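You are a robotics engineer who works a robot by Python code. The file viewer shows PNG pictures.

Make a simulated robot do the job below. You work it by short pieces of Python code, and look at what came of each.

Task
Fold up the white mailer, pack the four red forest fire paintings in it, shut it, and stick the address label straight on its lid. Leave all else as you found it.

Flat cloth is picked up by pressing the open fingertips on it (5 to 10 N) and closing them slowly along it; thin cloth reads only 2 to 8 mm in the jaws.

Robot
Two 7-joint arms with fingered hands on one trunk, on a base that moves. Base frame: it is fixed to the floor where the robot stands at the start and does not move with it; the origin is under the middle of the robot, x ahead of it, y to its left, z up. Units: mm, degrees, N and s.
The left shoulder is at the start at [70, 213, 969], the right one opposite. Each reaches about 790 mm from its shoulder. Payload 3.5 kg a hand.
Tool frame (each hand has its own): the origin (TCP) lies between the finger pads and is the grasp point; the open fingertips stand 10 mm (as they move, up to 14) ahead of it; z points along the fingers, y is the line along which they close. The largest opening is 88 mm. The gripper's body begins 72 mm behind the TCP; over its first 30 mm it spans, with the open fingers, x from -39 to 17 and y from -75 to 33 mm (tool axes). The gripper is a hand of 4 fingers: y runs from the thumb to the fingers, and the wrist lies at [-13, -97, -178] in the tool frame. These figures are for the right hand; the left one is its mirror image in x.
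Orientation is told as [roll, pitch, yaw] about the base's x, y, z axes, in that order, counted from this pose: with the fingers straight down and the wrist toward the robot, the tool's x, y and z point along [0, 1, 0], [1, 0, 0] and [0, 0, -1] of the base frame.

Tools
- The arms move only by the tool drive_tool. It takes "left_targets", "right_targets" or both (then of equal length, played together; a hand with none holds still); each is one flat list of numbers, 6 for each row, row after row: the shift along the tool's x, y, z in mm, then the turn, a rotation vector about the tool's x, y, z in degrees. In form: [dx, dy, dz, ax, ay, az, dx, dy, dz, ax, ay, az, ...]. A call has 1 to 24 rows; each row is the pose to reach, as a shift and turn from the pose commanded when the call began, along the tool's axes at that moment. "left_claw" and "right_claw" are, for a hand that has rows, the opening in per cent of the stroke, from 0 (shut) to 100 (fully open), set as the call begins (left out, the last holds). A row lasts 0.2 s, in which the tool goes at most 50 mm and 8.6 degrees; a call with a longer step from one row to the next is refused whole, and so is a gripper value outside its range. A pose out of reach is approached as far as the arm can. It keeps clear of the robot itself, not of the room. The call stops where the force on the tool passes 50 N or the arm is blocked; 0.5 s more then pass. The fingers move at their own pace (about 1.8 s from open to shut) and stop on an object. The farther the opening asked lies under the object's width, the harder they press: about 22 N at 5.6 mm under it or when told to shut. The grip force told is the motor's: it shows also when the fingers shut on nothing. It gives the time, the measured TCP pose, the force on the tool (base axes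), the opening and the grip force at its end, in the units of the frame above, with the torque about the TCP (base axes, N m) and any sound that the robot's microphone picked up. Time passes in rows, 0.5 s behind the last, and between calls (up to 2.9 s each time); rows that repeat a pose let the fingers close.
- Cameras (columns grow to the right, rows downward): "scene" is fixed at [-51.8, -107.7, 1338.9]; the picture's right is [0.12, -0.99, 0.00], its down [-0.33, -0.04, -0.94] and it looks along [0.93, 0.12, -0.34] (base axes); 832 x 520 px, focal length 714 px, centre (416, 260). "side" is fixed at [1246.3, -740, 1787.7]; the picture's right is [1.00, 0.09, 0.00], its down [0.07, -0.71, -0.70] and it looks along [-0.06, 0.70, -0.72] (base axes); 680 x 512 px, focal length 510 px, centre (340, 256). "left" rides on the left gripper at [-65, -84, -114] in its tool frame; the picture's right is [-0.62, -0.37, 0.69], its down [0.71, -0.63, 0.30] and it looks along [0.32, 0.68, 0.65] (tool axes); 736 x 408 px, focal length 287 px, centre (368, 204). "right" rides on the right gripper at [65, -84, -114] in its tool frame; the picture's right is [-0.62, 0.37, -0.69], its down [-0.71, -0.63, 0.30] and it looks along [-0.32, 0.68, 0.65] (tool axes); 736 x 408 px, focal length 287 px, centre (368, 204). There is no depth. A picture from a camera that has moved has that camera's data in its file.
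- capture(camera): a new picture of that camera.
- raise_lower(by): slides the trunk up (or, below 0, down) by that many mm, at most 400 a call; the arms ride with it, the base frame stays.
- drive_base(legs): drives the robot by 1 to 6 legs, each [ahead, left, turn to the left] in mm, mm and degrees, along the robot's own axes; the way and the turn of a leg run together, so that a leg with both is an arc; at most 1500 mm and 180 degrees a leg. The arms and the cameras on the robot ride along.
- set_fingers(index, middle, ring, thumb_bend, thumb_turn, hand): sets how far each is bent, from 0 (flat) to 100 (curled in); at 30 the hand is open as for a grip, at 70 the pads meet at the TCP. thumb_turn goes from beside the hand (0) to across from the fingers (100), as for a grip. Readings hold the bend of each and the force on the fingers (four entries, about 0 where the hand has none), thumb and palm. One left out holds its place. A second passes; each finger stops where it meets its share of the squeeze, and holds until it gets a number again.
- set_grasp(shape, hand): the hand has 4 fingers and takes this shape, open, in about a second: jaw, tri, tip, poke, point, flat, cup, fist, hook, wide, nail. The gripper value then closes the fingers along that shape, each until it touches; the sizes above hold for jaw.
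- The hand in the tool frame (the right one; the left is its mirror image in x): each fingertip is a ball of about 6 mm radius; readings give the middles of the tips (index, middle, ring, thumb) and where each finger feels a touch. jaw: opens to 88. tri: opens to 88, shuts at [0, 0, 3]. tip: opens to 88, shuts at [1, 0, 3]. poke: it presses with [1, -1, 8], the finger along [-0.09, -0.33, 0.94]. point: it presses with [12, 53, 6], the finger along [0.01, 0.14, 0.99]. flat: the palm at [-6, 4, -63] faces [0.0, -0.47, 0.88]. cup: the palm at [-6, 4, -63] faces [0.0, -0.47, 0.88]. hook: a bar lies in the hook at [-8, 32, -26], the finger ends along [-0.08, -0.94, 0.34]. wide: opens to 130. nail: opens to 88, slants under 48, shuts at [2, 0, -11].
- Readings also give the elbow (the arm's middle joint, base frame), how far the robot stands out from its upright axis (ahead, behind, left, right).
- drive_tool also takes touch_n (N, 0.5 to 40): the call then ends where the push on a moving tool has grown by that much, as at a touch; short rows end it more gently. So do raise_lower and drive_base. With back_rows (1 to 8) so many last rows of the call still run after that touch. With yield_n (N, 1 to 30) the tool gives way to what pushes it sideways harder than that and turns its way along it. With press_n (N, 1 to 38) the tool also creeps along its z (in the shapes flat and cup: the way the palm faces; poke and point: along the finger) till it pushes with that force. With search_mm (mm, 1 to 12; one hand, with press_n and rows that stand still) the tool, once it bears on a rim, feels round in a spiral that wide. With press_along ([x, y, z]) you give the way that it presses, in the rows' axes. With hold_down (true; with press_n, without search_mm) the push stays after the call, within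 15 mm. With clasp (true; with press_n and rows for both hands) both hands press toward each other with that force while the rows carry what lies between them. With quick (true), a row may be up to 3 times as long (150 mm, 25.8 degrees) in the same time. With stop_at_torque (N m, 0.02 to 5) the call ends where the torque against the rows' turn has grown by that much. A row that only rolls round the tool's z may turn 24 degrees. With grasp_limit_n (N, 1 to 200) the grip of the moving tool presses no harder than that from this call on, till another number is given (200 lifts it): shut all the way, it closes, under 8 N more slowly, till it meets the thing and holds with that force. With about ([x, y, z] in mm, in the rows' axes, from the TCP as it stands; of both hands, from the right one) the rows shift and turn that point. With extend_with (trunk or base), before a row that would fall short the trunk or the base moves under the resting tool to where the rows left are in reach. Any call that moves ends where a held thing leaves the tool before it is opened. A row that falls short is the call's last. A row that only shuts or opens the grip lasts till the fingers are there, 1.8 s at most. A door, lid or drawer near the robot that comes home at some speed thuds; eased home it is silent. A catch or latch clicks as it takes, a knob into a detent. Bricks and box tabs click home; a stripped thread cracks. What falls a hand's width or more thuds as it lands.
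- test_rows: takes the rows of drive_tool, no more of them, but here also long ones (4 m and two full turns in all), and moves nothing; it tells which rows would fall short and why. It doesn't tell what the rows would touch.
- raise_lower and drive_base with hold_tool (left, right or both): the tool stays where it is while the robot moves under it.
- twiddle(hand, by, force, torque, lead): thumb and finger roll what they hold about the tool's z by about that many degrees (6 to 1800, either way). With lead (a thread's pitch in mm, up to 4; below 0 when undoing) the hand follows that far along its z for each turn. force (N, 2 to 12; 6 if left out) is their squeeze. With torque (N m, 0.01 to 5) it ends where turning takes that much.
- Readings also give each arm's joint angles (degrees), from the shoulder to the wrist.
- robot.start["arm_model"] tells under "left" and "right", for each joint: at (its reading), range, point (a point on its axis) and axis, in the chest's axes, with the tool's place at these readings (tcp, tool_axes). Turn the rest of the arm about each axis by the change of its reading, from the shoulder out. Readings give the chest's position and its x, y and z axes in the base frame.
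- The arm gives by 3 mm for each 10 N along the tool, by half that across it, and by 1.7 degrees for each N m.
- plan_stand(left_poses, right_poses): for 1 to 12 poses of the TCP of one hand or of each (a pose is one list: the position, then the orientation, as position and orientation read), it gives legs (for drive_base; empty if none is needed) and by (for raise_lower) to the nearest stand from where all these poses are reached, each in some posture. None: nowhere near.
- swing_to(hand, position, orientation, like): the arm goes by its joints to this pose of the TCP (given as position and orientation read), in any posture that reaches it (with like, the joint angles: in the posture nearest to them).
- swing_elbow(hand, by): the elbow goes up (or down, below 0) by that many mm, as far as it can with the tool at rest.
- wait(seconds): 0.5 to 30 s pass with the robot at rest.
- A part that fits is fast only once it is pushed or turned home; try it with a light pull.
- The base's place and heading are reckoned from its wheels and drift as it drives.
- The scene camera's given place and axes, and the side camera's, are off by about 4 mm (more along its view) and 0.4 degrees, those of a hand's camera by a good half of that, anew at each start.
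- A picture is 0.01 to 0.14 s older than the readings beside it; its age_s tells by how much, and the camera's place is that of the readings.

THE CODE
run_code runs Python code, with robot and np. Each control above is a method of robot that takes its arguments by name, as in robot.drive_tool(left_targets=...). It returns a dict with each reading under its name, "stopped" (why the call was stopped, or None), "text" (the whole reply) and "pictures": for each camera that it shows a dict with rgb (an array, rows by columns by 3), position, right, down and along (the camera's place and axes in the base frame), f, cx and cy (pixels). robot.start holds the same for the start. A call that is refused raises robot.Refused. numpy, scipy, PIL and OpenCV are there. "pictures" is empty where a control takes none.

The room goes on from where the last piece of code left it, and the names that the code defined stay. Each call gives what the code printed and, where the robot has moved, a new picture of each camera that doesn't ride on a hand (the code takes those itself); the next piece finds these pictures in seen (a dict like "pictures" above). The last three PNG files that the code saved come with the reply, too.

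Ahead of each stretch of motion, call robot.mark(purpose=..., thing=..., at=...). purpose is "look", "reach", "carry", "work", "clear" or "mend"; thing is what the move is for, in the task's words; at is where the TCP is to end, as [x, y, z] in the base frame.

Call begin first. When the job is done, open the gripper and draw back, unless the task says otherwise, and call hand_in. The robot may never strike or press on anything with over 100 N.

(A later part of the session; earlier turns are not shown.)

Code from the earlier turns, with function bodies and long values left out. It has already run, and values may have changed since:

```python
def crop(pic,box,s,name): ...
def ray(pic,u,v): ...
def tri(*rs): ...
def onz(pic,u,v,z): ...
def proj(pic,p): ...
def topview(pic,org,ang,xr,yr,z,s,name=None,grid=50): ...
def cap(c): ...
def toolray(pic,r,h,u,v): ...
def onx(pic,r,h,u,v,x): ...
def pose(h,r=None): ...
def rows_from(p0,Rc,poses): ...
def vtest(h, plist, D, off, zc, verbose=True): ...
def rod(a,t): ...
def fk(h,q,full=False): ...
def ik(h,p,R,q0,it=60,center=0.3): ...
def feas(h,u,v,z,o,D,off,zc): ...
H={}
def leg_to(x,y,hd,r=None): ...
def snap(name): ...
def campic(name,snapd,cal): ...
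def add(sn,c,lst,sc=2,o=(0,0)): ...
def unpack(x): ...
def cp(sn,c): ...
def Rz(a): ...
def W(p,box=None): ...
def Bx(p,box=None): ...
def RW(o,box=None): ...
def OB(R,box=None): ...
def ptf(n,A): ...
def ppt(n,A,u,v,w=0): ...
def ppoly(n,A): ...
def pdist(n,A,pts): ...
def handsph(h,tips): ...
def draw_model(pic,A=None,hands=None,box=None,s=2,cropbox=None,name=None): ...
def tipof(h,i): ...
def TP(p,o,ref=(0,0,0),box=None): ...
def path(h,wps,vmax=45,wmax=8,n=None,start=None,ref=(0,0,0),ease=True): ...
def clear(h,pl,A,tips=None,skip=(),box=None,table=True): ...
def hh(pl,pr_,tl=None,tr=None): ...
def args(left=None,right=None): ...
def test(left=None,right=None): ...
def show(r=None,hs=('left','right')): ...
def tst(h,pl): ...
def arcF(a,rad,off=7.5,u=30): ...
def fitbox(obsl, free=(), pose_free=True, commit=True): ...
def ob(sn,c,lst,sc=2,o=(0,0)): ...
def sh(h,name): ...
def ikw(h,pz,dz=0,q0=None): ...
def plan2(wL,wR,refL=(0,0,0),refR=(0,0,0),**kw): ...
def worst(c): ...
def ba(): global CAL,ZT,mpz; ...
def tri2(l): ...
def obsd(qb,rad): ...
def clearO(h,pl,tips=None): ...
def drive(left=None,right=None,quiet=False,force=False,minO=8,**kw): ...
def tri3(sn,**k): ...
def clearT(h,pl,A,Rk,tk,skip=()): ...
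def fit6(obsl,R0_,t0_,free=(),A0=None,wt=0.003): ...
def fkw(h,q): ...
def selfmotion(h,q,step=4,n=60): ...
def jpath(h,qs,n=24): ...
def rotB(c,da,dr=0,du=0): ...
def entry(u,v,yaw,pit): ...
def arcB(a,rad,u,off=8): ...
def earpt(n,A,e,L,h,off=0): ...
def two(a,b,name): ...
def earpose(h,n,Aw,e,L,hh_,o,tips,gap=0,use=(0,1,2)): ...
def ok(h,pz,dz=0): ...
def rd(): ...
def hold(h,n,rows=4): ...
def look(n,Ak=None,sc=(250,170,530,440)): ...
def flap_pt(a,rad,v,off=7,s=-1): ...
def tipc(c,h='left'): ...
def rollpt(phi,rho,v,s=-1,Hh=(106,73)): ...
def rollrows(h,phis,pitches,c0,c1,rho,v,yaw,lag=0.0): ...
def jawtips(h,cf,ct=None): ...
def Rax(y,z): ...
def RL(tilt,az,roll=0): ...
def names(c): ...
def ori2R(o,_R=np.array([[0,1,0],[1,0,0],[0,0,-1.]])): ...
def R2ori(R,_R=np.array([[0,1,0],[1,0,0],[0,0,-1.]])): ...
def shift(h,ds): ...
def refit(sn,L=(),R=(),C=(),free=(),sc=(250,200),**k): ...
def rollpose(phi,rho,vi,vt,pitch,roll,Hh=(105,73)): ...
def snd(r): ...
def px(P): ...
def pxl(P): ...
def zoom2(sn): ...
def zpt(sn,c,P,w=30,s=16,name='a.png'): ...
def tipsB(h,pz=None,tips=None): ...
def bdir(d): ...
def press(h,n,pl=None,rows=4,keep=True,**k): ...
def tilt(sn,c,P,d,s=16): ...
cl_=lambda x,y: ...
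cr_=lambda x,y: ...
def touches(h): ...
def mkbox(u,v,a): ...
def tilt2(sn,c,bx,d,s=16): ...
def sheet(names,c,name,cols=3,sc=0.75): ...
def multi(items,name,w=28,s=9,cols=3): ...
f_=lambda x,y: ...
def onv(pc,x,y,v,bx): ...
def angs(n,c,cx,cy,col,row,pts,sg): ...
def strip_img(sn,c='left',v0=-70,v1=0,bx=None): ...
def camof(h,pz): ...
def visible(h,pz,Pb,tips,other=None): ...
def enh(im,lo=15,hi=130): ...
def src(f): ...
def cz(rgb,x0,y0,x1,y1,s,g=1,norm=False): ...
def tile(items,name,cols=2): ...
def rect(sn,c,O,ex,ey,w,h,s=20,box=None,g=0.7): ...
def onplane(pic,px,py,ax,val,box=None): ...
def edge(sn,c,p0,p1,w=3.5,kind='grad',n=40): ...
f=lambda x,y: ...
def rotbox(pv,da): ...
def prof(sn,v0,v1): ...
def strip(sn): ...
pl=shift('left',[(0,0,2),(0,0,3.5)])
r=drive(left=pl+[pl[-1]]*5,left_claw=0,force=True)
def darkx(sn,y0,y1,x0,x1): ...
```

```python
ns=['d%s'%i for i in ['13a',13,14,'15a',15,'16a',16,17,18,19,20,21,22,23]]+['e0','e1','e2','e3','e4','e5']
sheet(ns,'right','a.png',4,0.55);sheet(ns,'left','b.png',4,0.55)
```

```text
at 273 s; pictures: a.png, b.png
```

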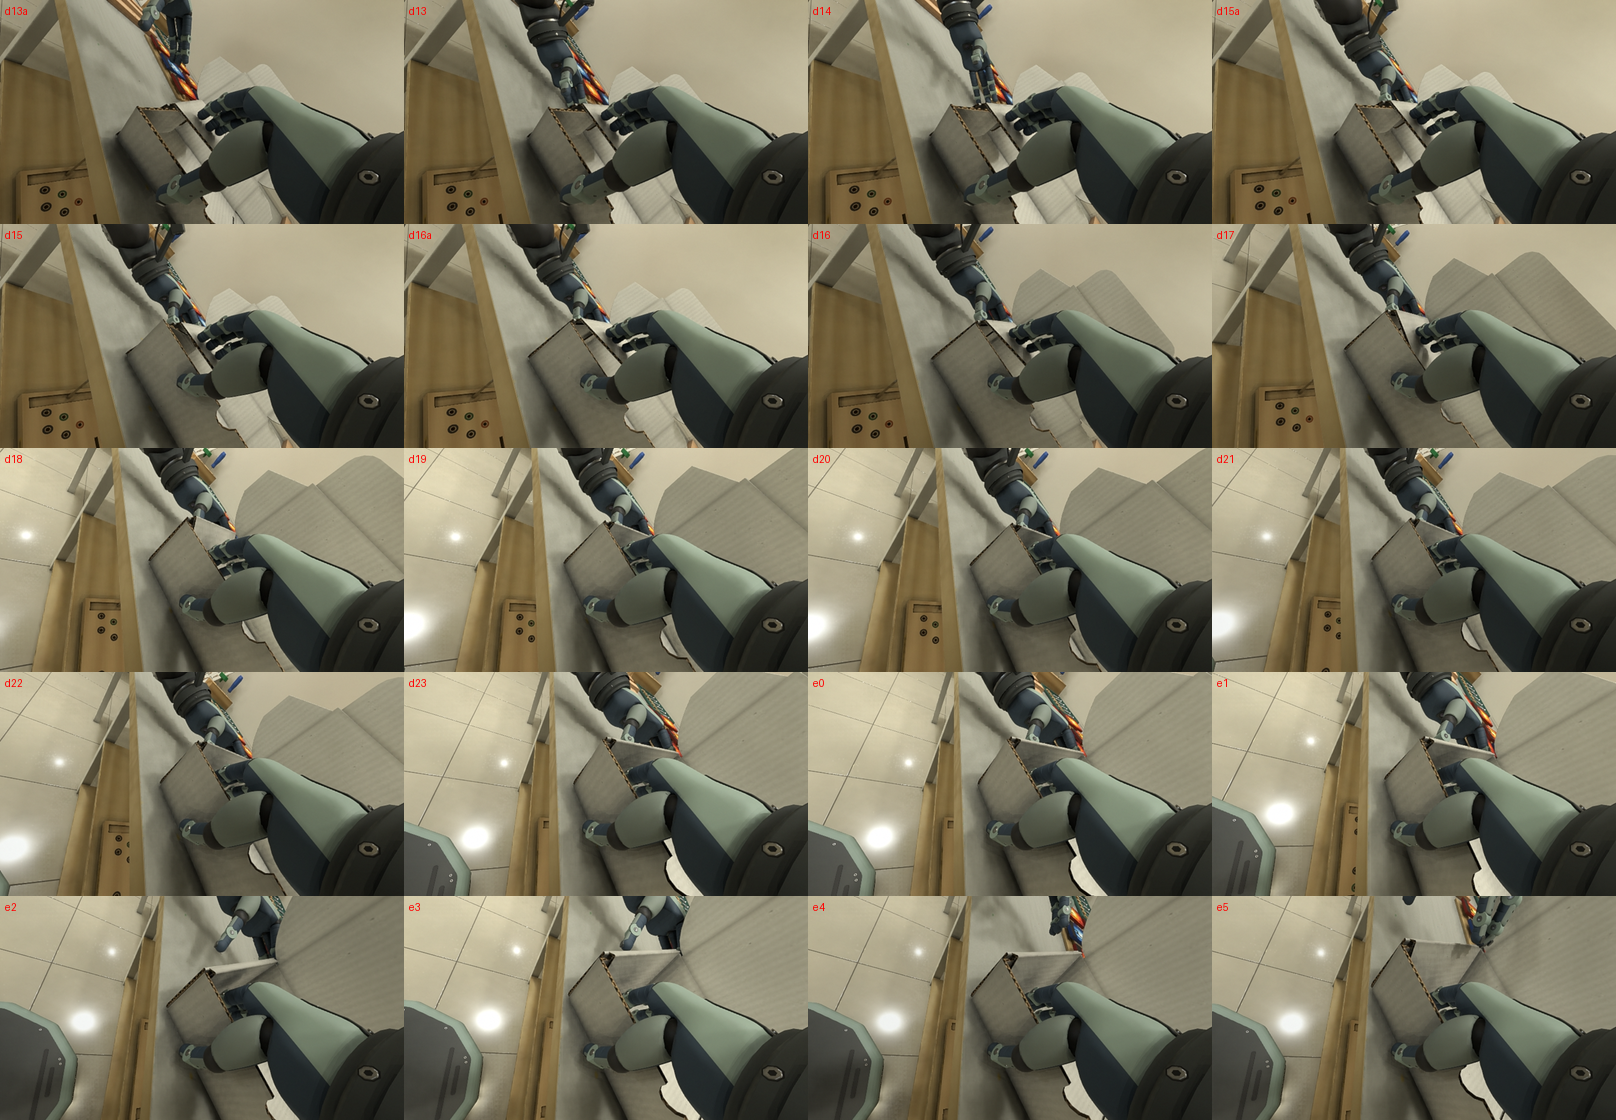

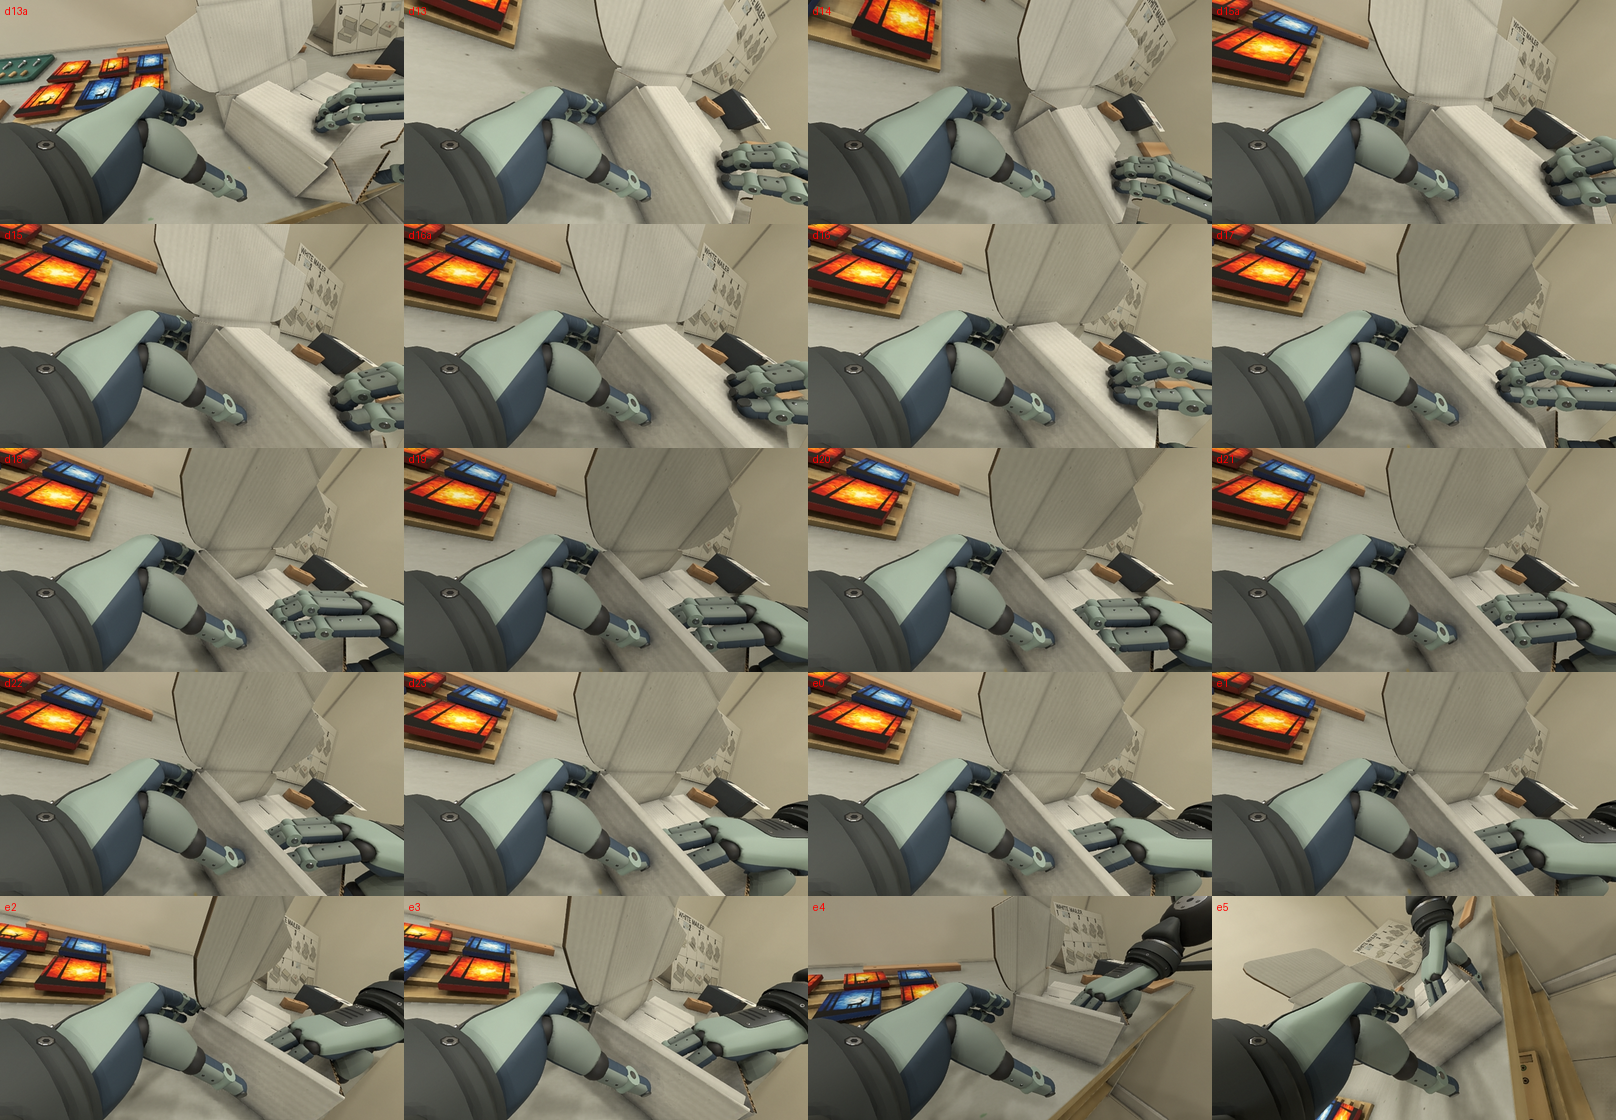

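```python
ns=['c1','c2','c3','c4','c5','c6']+['d%d'%i for i in range(1,13)]
sheet(ns,'right','a.png',4,0.55);sheet(ns,'left','b.png',4,0.55)
```

```text
at 273 s; pictures: a.png, b.png
```

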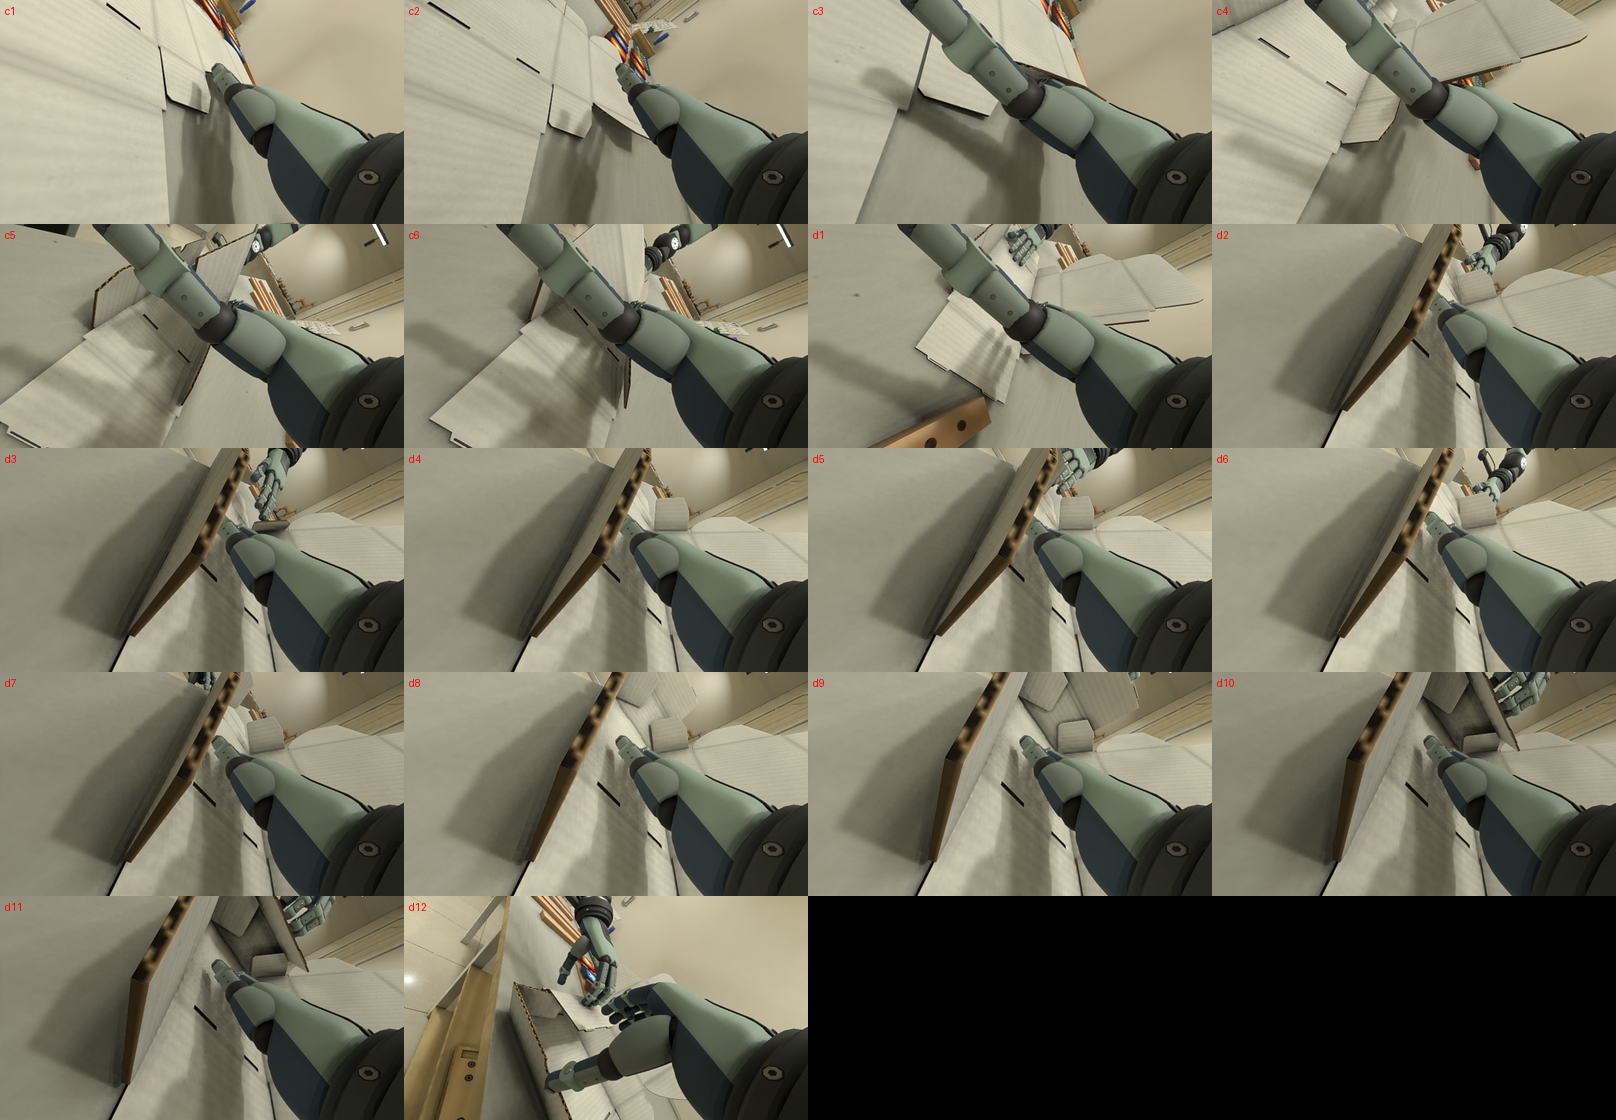

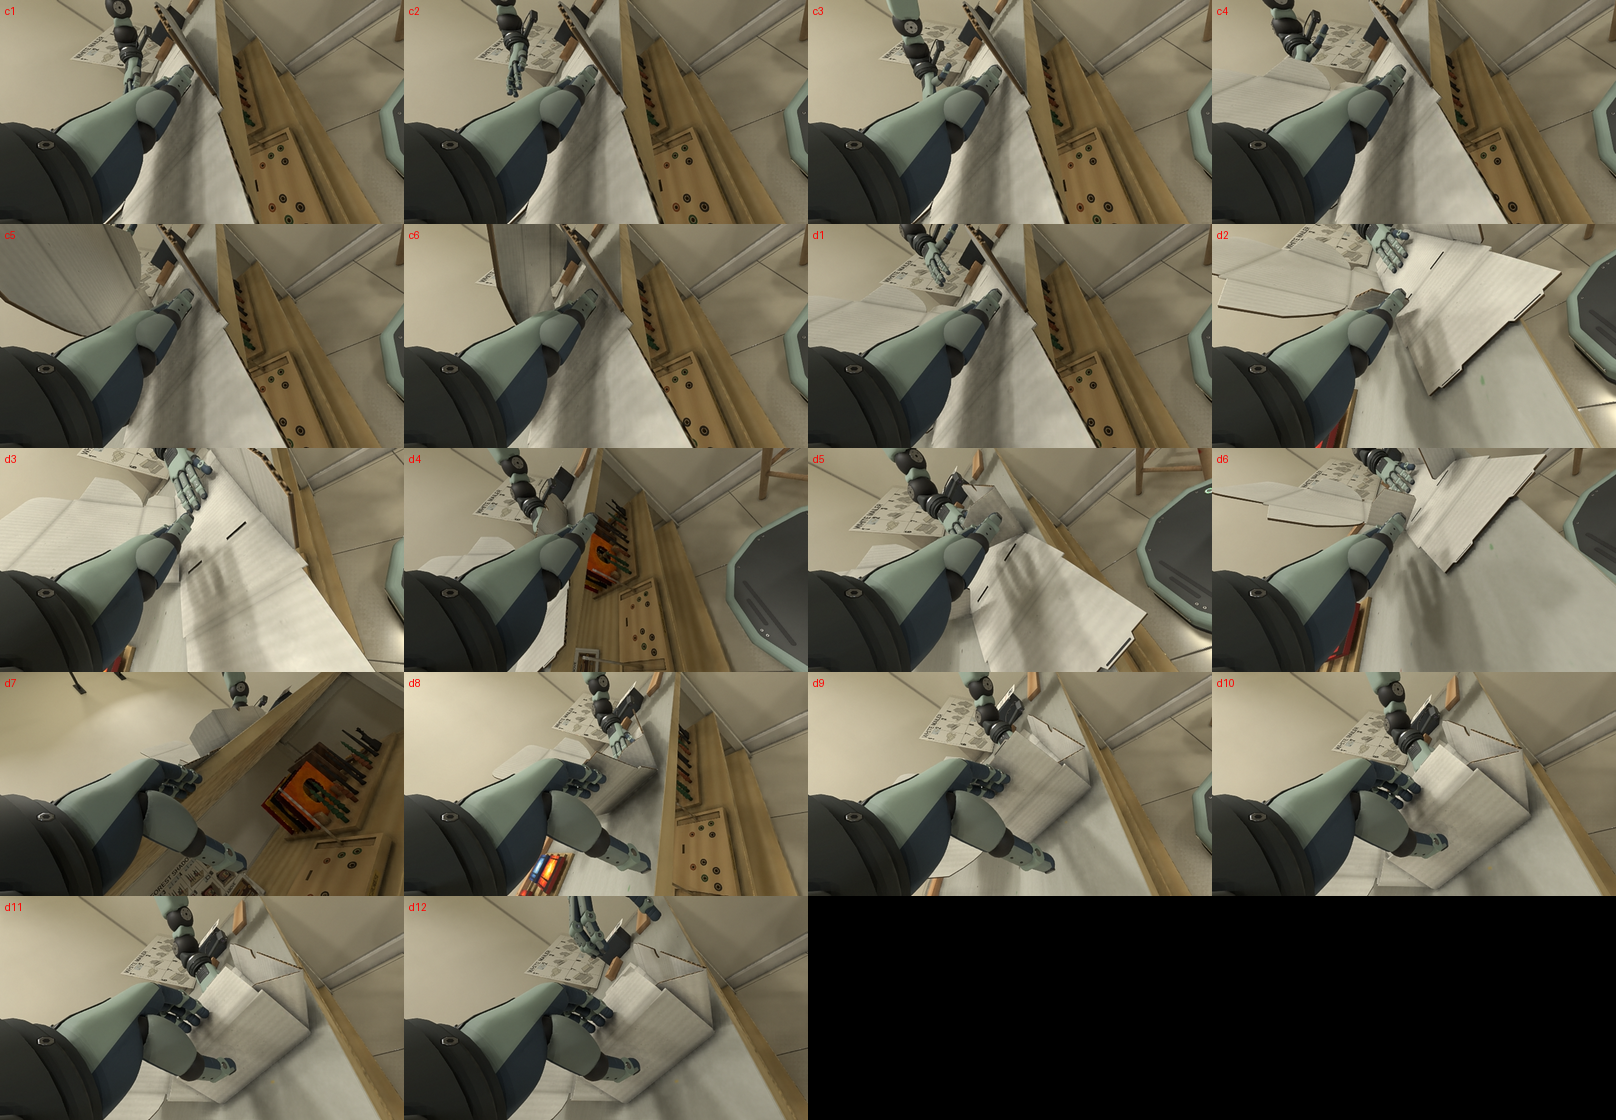

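```python
tile([cz(H['d5']['left']['rgb'],520,300,640,408,7),cz(H['c6']['right']['rgb'],40,320,160,408,7),cz(H['d2']['left']['rgb'],520,110,640,210,7),cz(H['c5']['right']['rgb'],0,320,120,408,7)],'a.png')
tile([cz(H['d11']['right']['rgb'],330,180,450,280,7),cz(H['c4']['right']['rgb'],60,50,180,150,7),cz(H['d3']['left']['rgb'],390,110,470,190,10),cz(H['d9']['right']['rgb'],380,30,560,150,4)],'b.png')
```

```text
at 273 s; pictures: a.png, b.png
```

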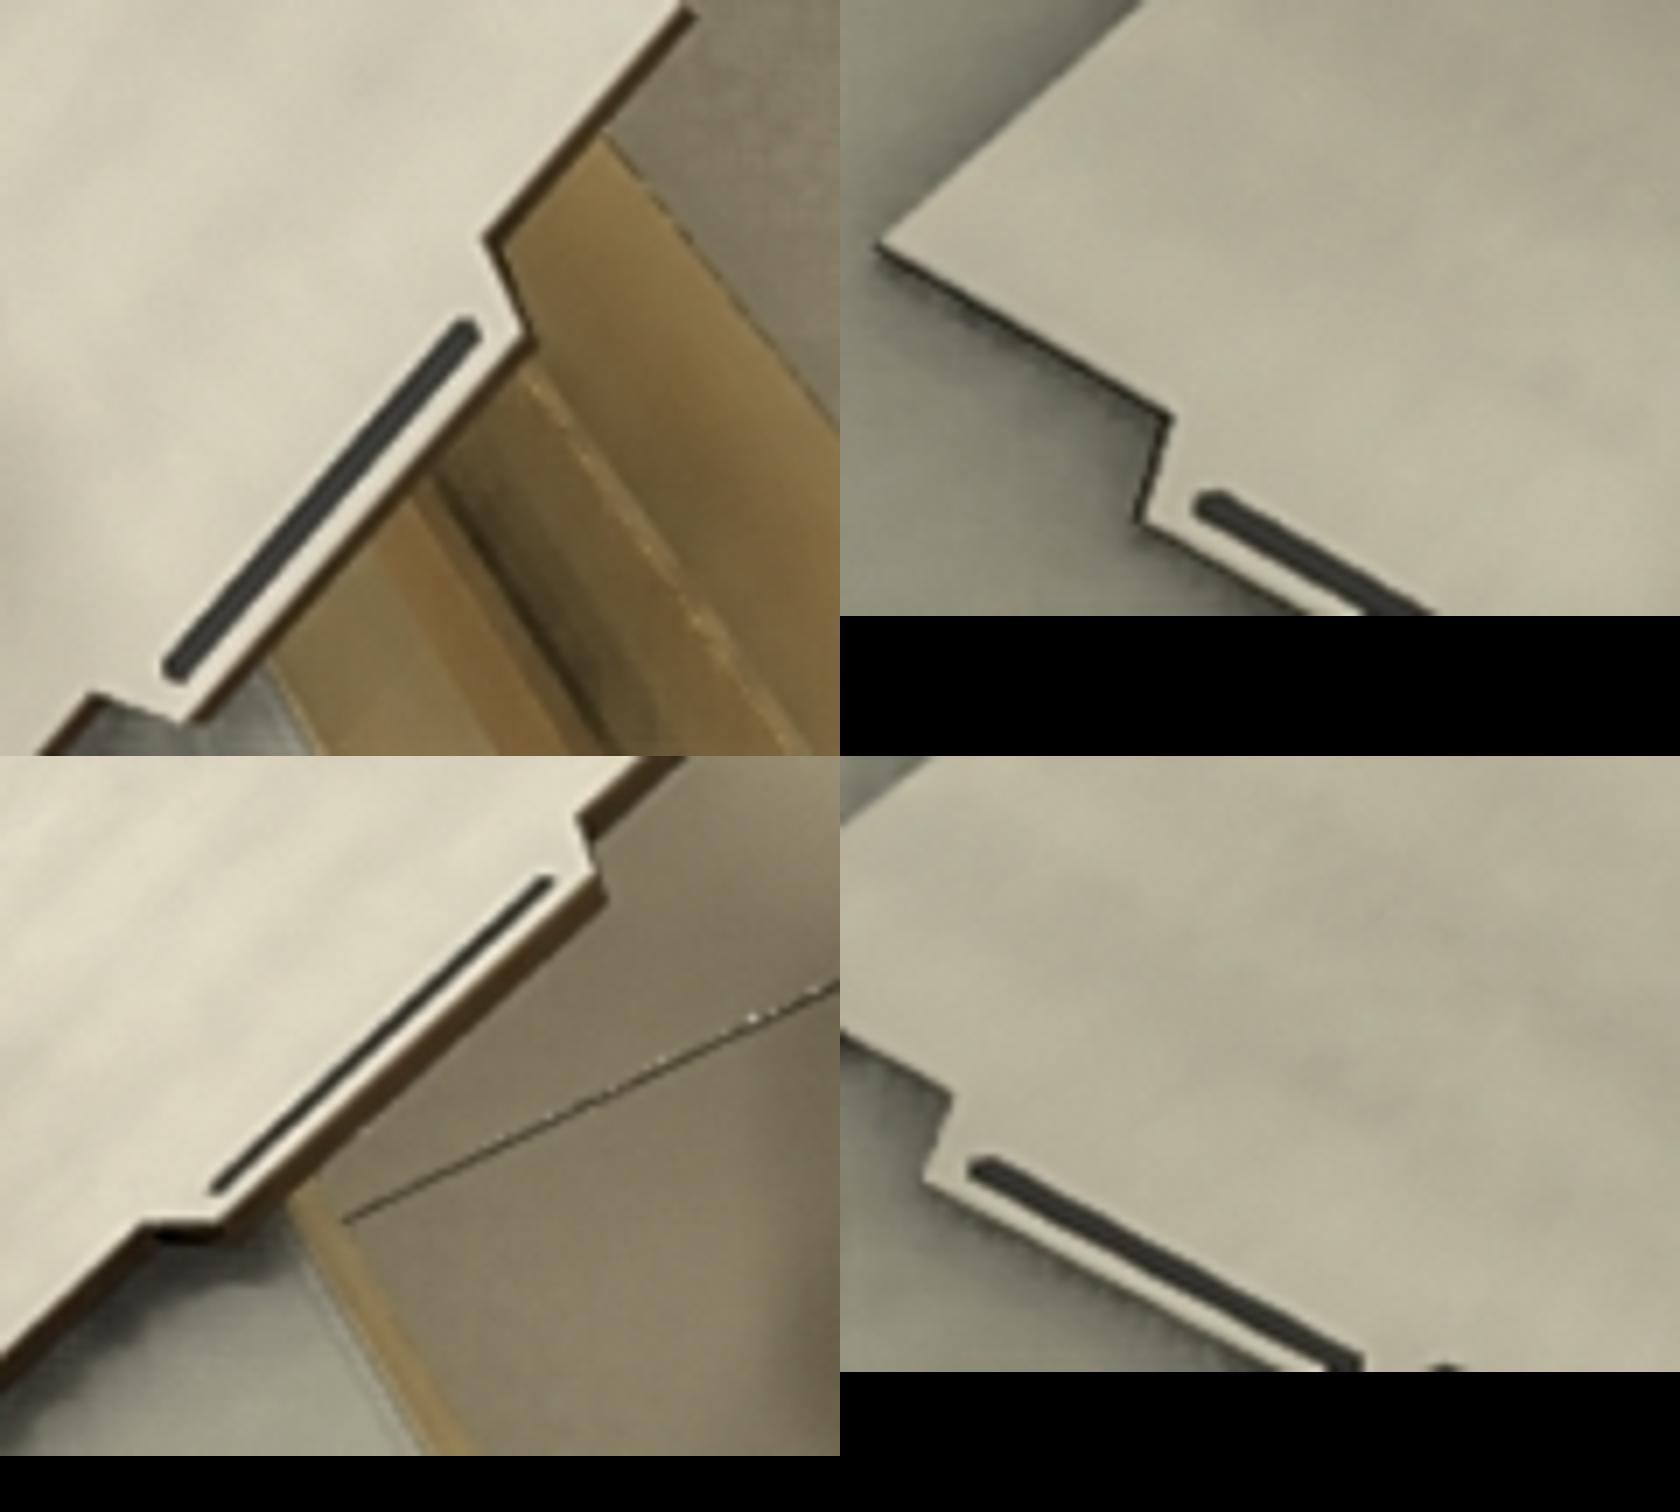

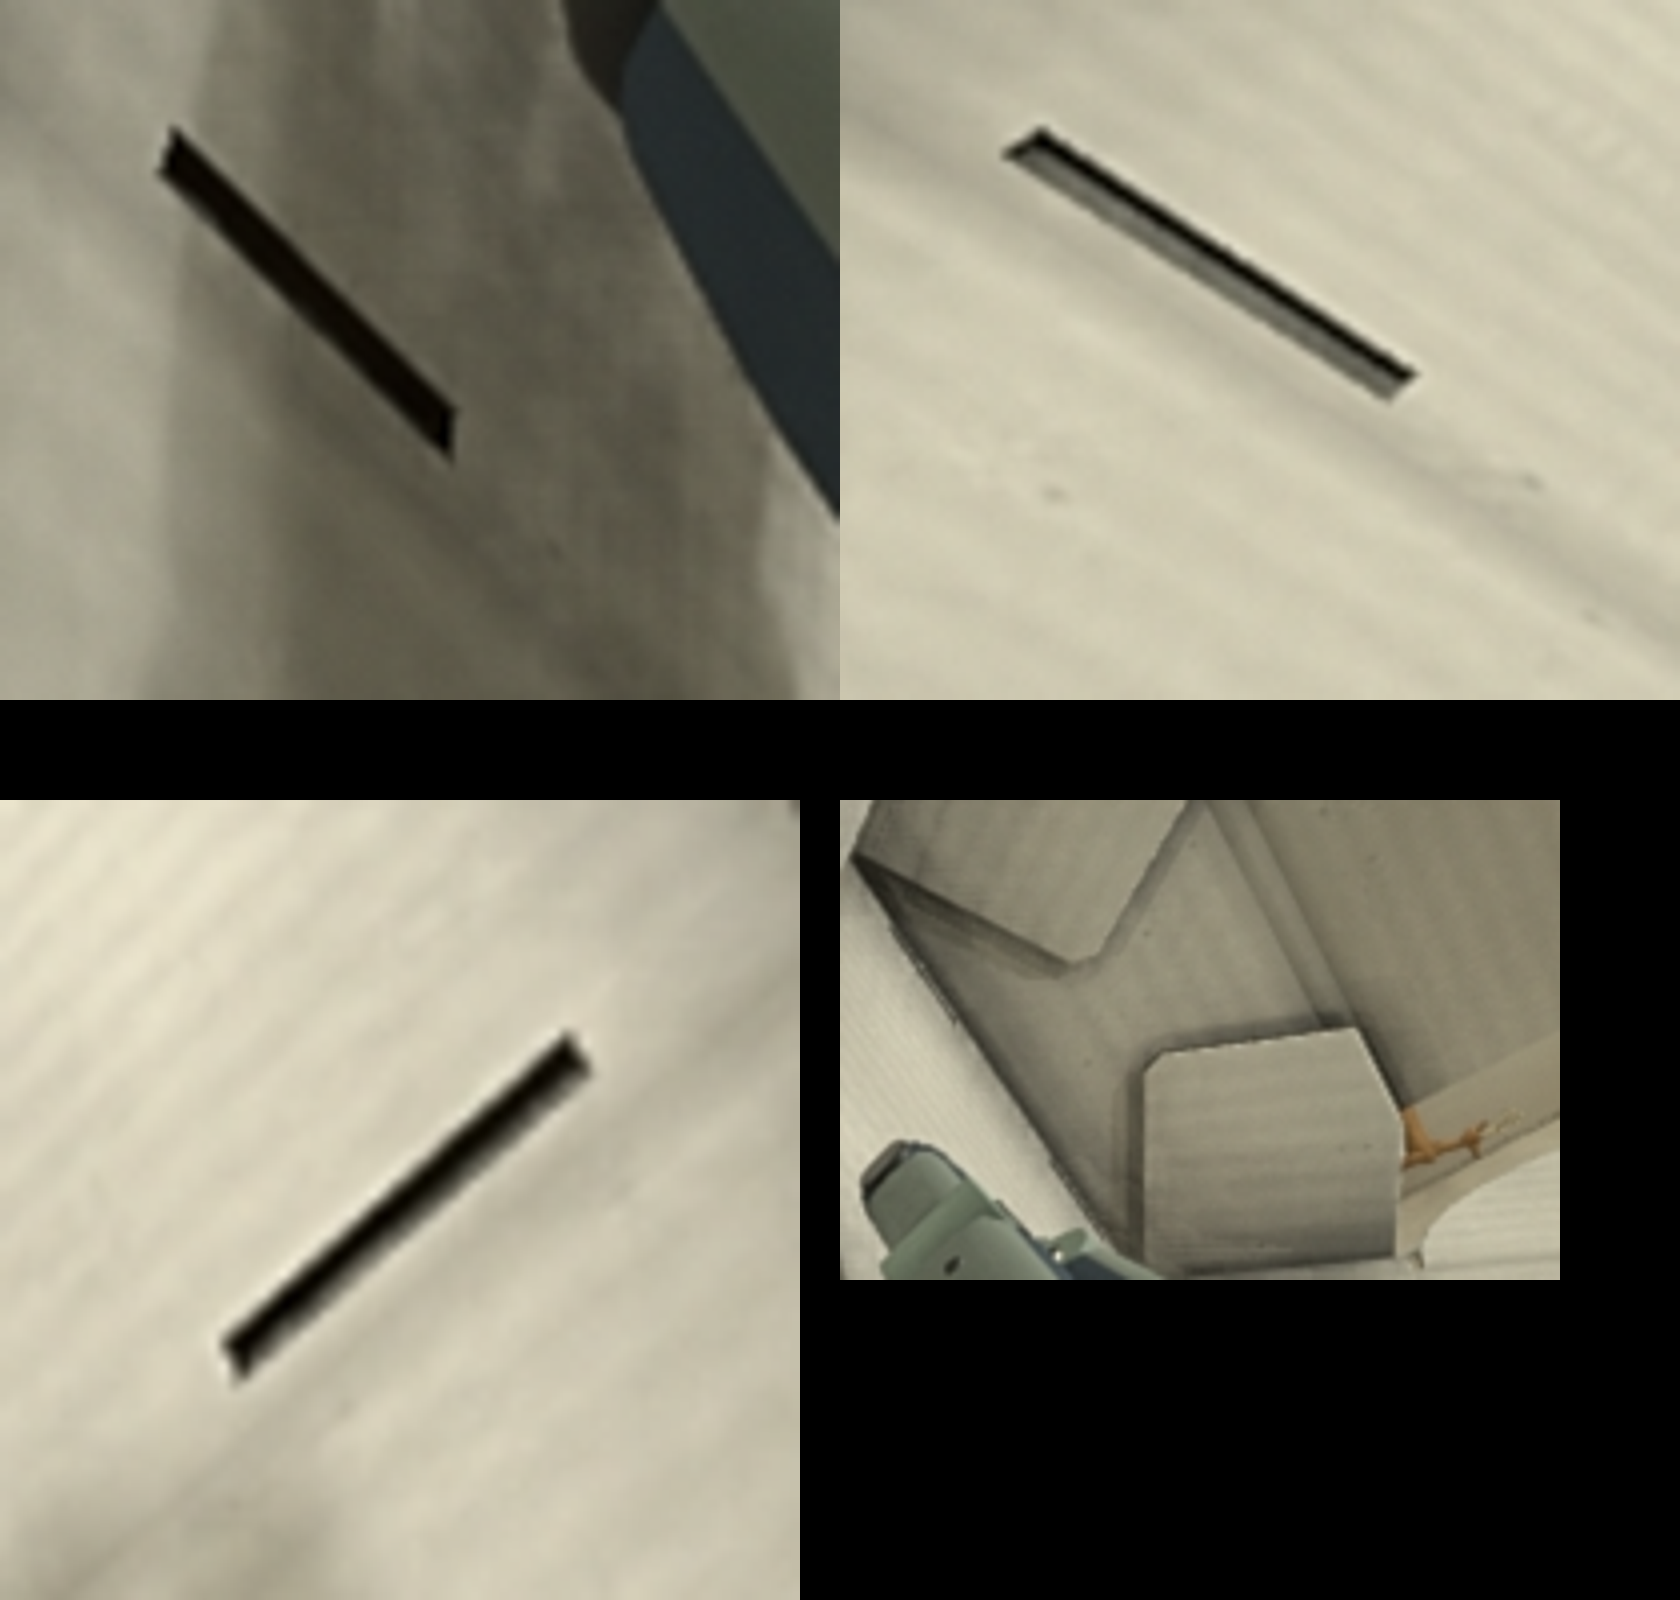

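```python
robot.mark(purpose='work',thing='white mailer: press the left wall down so that its tabs go in the slots',at=[round(float(x)) for x in W([-107,8,20])])
p0,R0=pose('left')
pl=path('left',[TP([-109,8.5,20],(0,-4,-90)),TP([-107,8.5,32],(0,0,-90))],vmax=7)
r=drive(left=pl,left_claw=17,force=True)
r=drive(left=shift('left',[(0,0,0)]*3),left_claw=0,force=True);print(r['left_fingertips']);snap('f15');strip('f15')
r=press('left',34,rows=5,keep=True);show();print(snd(r));print(r['left_fingertips']);snap('f16');strip('f16')
```

```text
t 274.6 stopped None {}
left tcp [-104.8    8.3   34.2] ori [  0.1  -0.4 -90.1] F [-1.1  1.3 -2.9] w 11.3 ff [0.9, 0.9, 0.6, 0.1, 3.6, 0.1] 
   idx [-91.6   2.8  31.6] th [-110.9    8.2   32.2] q [  88   37   41  100    4    3 -101]
{'left_touch': [[-3.7, 8.2, 3.1], [8.8, 8.6, 2.4], [23.4, 7.8, -0.4], [0.3, -2.6, 2.1]], 'right_still pressing with': 13, 'right_touch': [[-1.5, 42.0, 2.3], [-8.2, 56.1, -42.9], [-26.7, 55.3, -43.0], [0.8, -20.8, -71.7]], "left joints allow a turn about the tool's z of": [140.0, -80.0], 'stops so far': 1}
t 275.6 stopped None {}
left tcp [-105.     8.7   34.2] ori [  0.1  -0.5 -90.1] F [-0.2  0.9  0.4] w 9.1 ff [10.2, 4.0, 2.6, 0.1, 17.4, 0.1] 
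   idx [-94.3   3.2  31.4] th [-109.3    8.2   33. ] q [  88   37   41   99    4    3 -101]
{'left_mean force': [-1.31, 1.12, 0.16], 'left_touch': [[-5.4, 8.1, 3.3], [8.5, 8.0, 2.7], [23.0, 7.9, 0.2], [0.5, -2.1, 1.1]], 'right_mean force': [0.2, -1.25, 13.14], 'right_still pressing with': 13, 'right_touch': [[-0.8, 42.0, 3.5], [-9.4, 56.5, -42.9], [-27.3, 55.7, -43.2], [1.0, -20.8, -71.4]], "left joints allow a turn about the tool's z of": [140.0, -80.0], 'stops so far': 1}
[[-5.5, 10.7, 2.8], [9.5, 11.9, 2.0], [23.1, 12.0, -0.4], [-0.5, -4.3, 1.1]]
cot 1.11 [(-108.2, 5.0), (-98.2, -1.2), (-97.2, 7.5)]
t 276.8 stopped stopped in row 4 (right hand): the held thing left the tool; the commanded pose is now the measured one {}
left tcp [-104.3    8.    33.2] ori [  0.2  -1.1 -90.1] F [-3.5 -0.3  5.1] w 8.6 ff [10.4, 4.1, 2.4, 0.0, 20.9, 0.0] 
   idx [-93.9   1.9  30.4] th [-109.8    6.6   31.2] q [  88   37   41   99    2    2 -101]
right tcp [-65.1 -65.6  13.1] ori [ -0.7 -23.2  92.2] F [ 0.7 -0.2 13.5] w 39.2 ff [2.2, 7.1, 6.0, 0.0, 0.4, 0.0] 
   idx [-105.3  -70.5   25.8] th [ -91.9 -102.    68.7] q [  74    5   31   60  -29  -43 -106]
{'left_mean force': [-3.9, 0.97, 9.66], 'left_touch': [[-6.1, 7.5, 2.7], [9.6, 6.9, 2.3], [22.4, 7.0, 0.4], [-0.9, -1.9, 2.6]], 'right_mean force': [1.18, -0.14, 12.24], 'right_still pressing with': 13, 'right_touch': [[-1.9, 43.1, 2.9], [-8.8, 56.8, -42.5], [-27.5, 55.1, -43.4], [0.6, -21.6, -71.5]], "left joints allow a turn about the tool's z of": [140.0, -80.0], 'stops so far': 1, 'stopped in row 4 (right hand)': 'the held thing left the tool; the commanded pose is now the measured one'}
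SOUND: []
None
[[-6.1, 10.4, 2.9], [9.3, 11.2, 2.4], [23.2, 10.8, 0.6], [-1.4, -5.5, 1.8]]
cot 1.16 [(-108.2, 4.1), (-97.2, 6.7)]
at 277 s; pictures: scene, side
```

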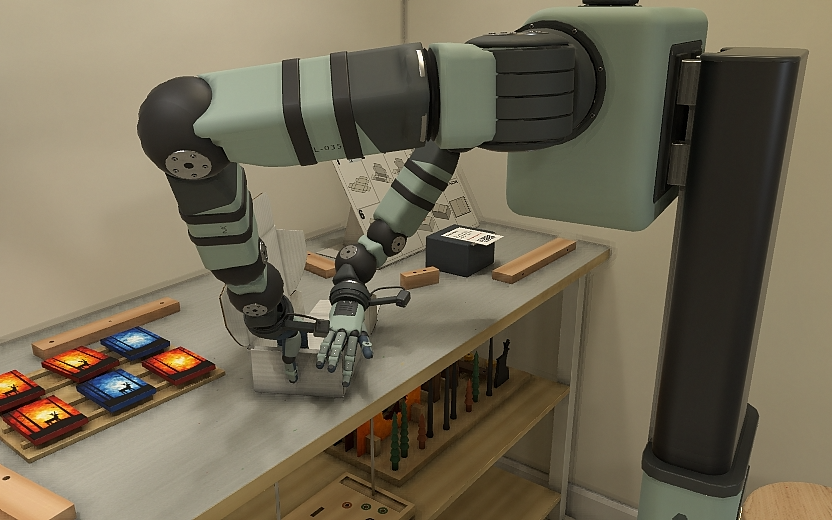

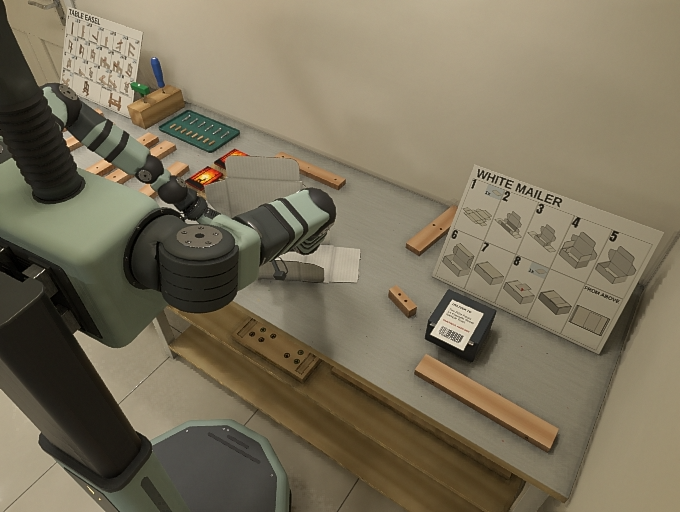

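```python
r=press('left',35,rows=7,keep=True);show();print(snd(r));print(r['left_fingertips']);snap('f17');strip('f17')
tile([cz(H[n]['left']['rgb'],300,130,420,270,6,0.7,True) for n in ('f16','f17')],'a.png',2)
```

```text
t 277.8 stopped stopped in row 3 (right hand): the held thing left the tool; the commanded pose is now the measured one {}
left tcp [-103.9    8.7   32.3] ori [  0.2  -1.6 -90.1] F [-4.7 -0.9  6.4] w 8.6 ff [10.6, 3.9, 2.1, 0.1, 21.1, 0.0] 
   idx [-95.4   2.8  30.3] th [-109.4    7.4   30.3] q [  88   37   41   98    1    2 -102]
right tcp [-65.1 -65.4  12.9] ori [ -0.7 -23.4  92.3] F [ 0.8 -1.  13.5] w 39.1 ff [2.7, 7.8, 6.4, 0.1, 0.8, 0.0] 
   idx [-105.2  -70.3   25.8] th [ -91.6 -101.8   68.6] q [  74    5   31   60  -29  -43 -106]
{'left_mean force': [-7.76, -1.32, 13.85], 'left_touch': [[-6.3, 6.3, 2.1], [9.4, 6.7, 1.6], [23.6, 7.6, -0.3], [-1.5, -2.6, 1.7]], 'right_mean force': [1.26, 0.32, 11.98], 'right_still pressing with': 13, 'right_touch': [[-1.4, 42.8, 3.9], [-8.9, 55.8, -43.3], [-26.6, 55.3, -42.6], [0.4, -21.2, -72.1]], "left joints allow a turn about the tool's z of": [140.0, -80.0], 'stops so far': 1, 'stopped in row 3 (right hand)': 'the held thing left the tool; the commanded pose is now the measured one'}
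SOUND: []
None
[[-5.9, 8.5, 2.2], [8.5, 9.9, 2.0], [23.2, 10.8, 0.6], [-1.4, -5.5, 1.8]]
cot 1.18 [(-107.7, 4.0), (-96.6, 7.0)]
at 278 s; pictures: scene, side, a.png
```

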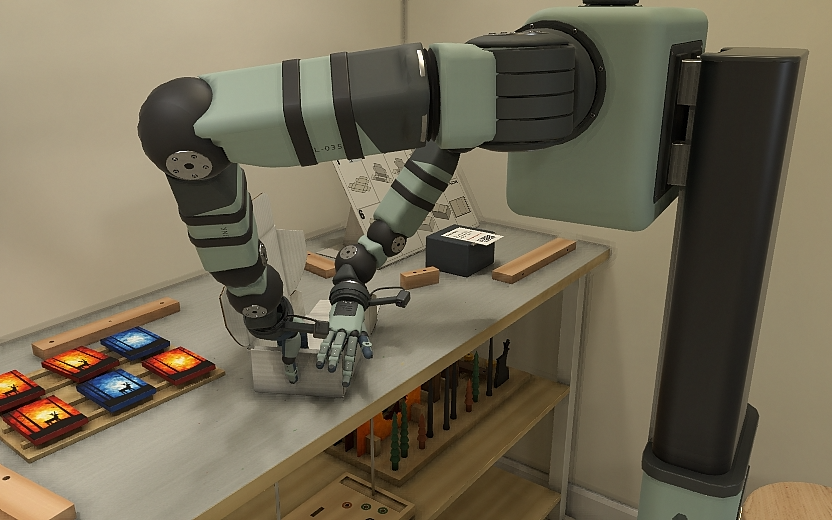

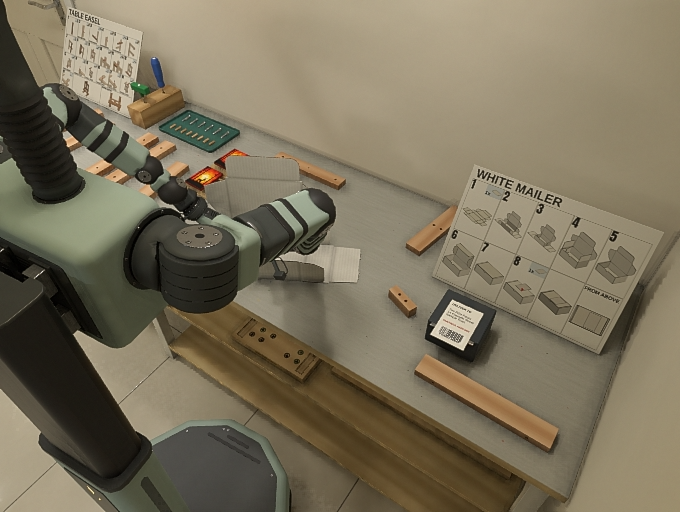

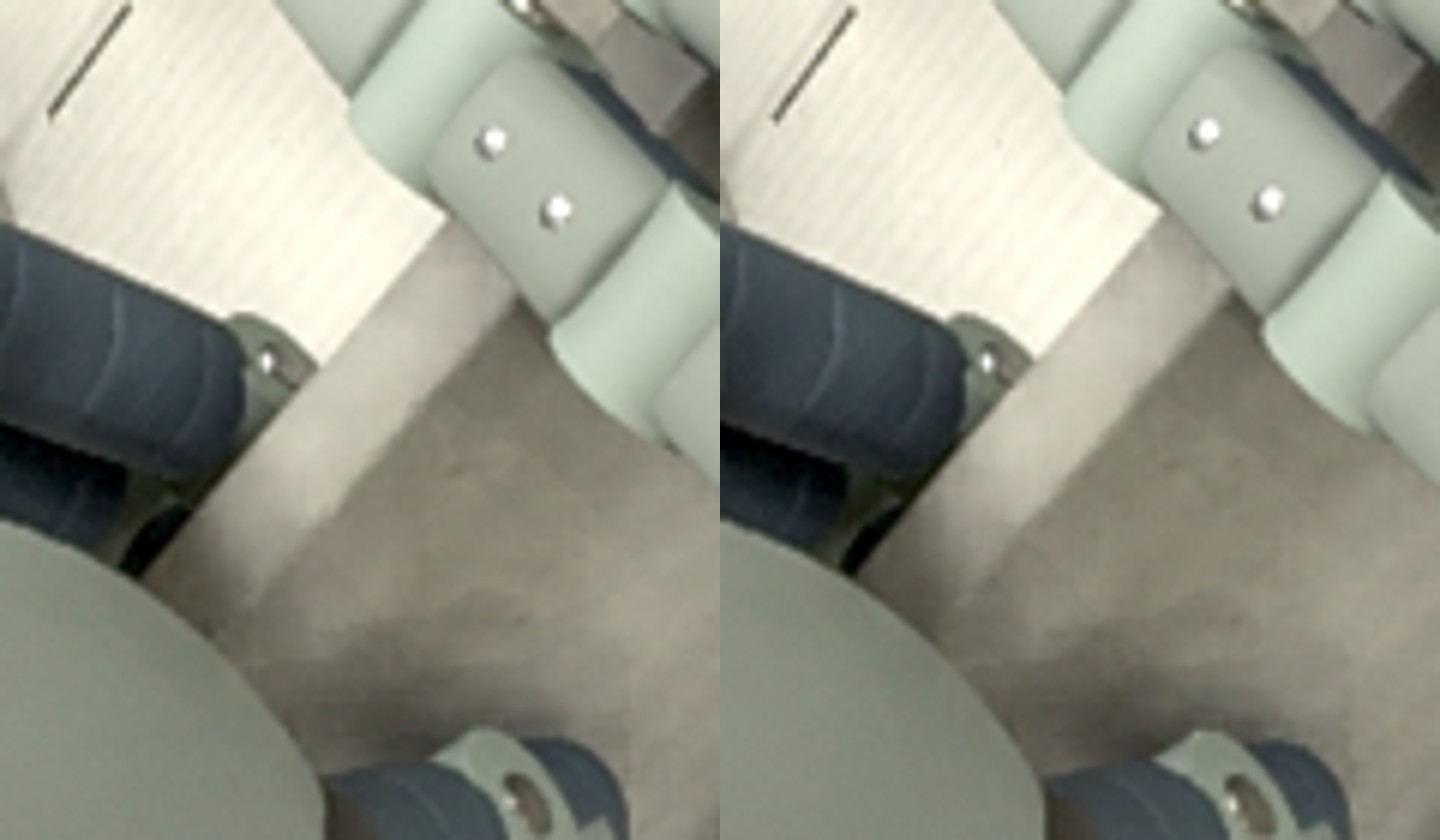

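```python
p0,R0=pose('right');b0=Bx(p0)
pl=[TP(b0+[-1,0,5],(-0.5,-22.5,91.5)),TP(b0+[-8,0,6],(0,-21.5,91)),TP(b0+[-9,0,3],(0,-21,91))]
print(hh([pose('left')],pl))
r=drive(right=pl,force=True)
r=press('right',32,rows=5,keep=True);show();print(snd(r));snap('f18');strip('f18')
tile([cz(H[n]['left']['rgb'],300,100,440,270,5,0.7,True) for n in ('f17','f18')],'a.png',2)
```

```text
[(28, 'idx', 'ring'), (27, 'idx', 'palm'), (26, 'idx', 'palm')]
t 278.8 stopped stopped in row 3 (right hand): the held thing left the tool; the commanded pose is now the measured one {}
right tcp [-66.8 -63.9  15.1] ori [ -0.5 -22.4  91.7] F [-0.3 -2.4  2.5] w 39.1 ff [1.9, 1.2, 2.2, 0.0, 0.1, 0.0] 
   idx [-107.1  -68.4   27.3] th [-95.1 -99.2  69.3] q [  75    5   30   63  -29  -41 -106]
{'left_touch': [[-5.8, 7.3, 2.6], [8.9, 6.6, 2.8], [23.4, 8.0, -0.4], [-1.2, -2.0, 2.3]], 'right_touch': [[-0.9, 41.0, 2.9], [-8.3, 52.8, -41.9], [-27.7, 52.3, -43.7], None], "right joints allow a turn about the tool's z of": [200.0, -90.0], 'stops so far': 1, 'stopped in row 3 (right hand)': 'the held thing left the tool; the commanded pose is now the measured one'}
t 280.0 stopped None {}
left tcp [-103.4    8.6   32.3] ori [  0.5  -1.7 -90.2] F [2.1 2.1 0.1] w 8.9 ff [11.2, 4.6, 3.4, 0.0, 18.1, 0.1] 
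   idx [-93.2   3.8  30.1] th [-109.6    8.1   30.8] q [  87   37   41   98    1    2 -102]
right tcp [-68.1 -62.3  10.9] ori [ -2.  -23.2  92.6] F [ 1.2 -4.5 33.5] w 38.7 ff [3.5, 9.9, 10.2, 0.0, 12.1, 0.0] 
   idx [-109.   -67.8   24.4] th [-95.2 -99.9  65.6] q [  73    4   31   59  -30  -43 -107]
{'left_mean force': [1.64, 1.64, 0.3], 'left_touch': [[-4.8, 7.4, 3.9], [9.8, 8.2, 2.6], [23.5, 8.5, -0.2], [0.0, -2.2, 1.6]], 'right_mean force': [0.46, -4.22, 21.34], 'right_still pressing with': 32, 'right_touch': [[-1.4, 41.4, 2.0], [-9.3, 54.9, -46.1], [-26.3, 53.1, -46.4], [2.6, -20.2, -73.3]], "right joints allow a turn about the tool's z of": [200.0, -80.0], 'stops so far': 1}
SOUND: []
None
cot 1.17 [(-107.1, 4.3), (-96.1, 6.9)]
at 280 s; pictures: scene, side, a.png
```

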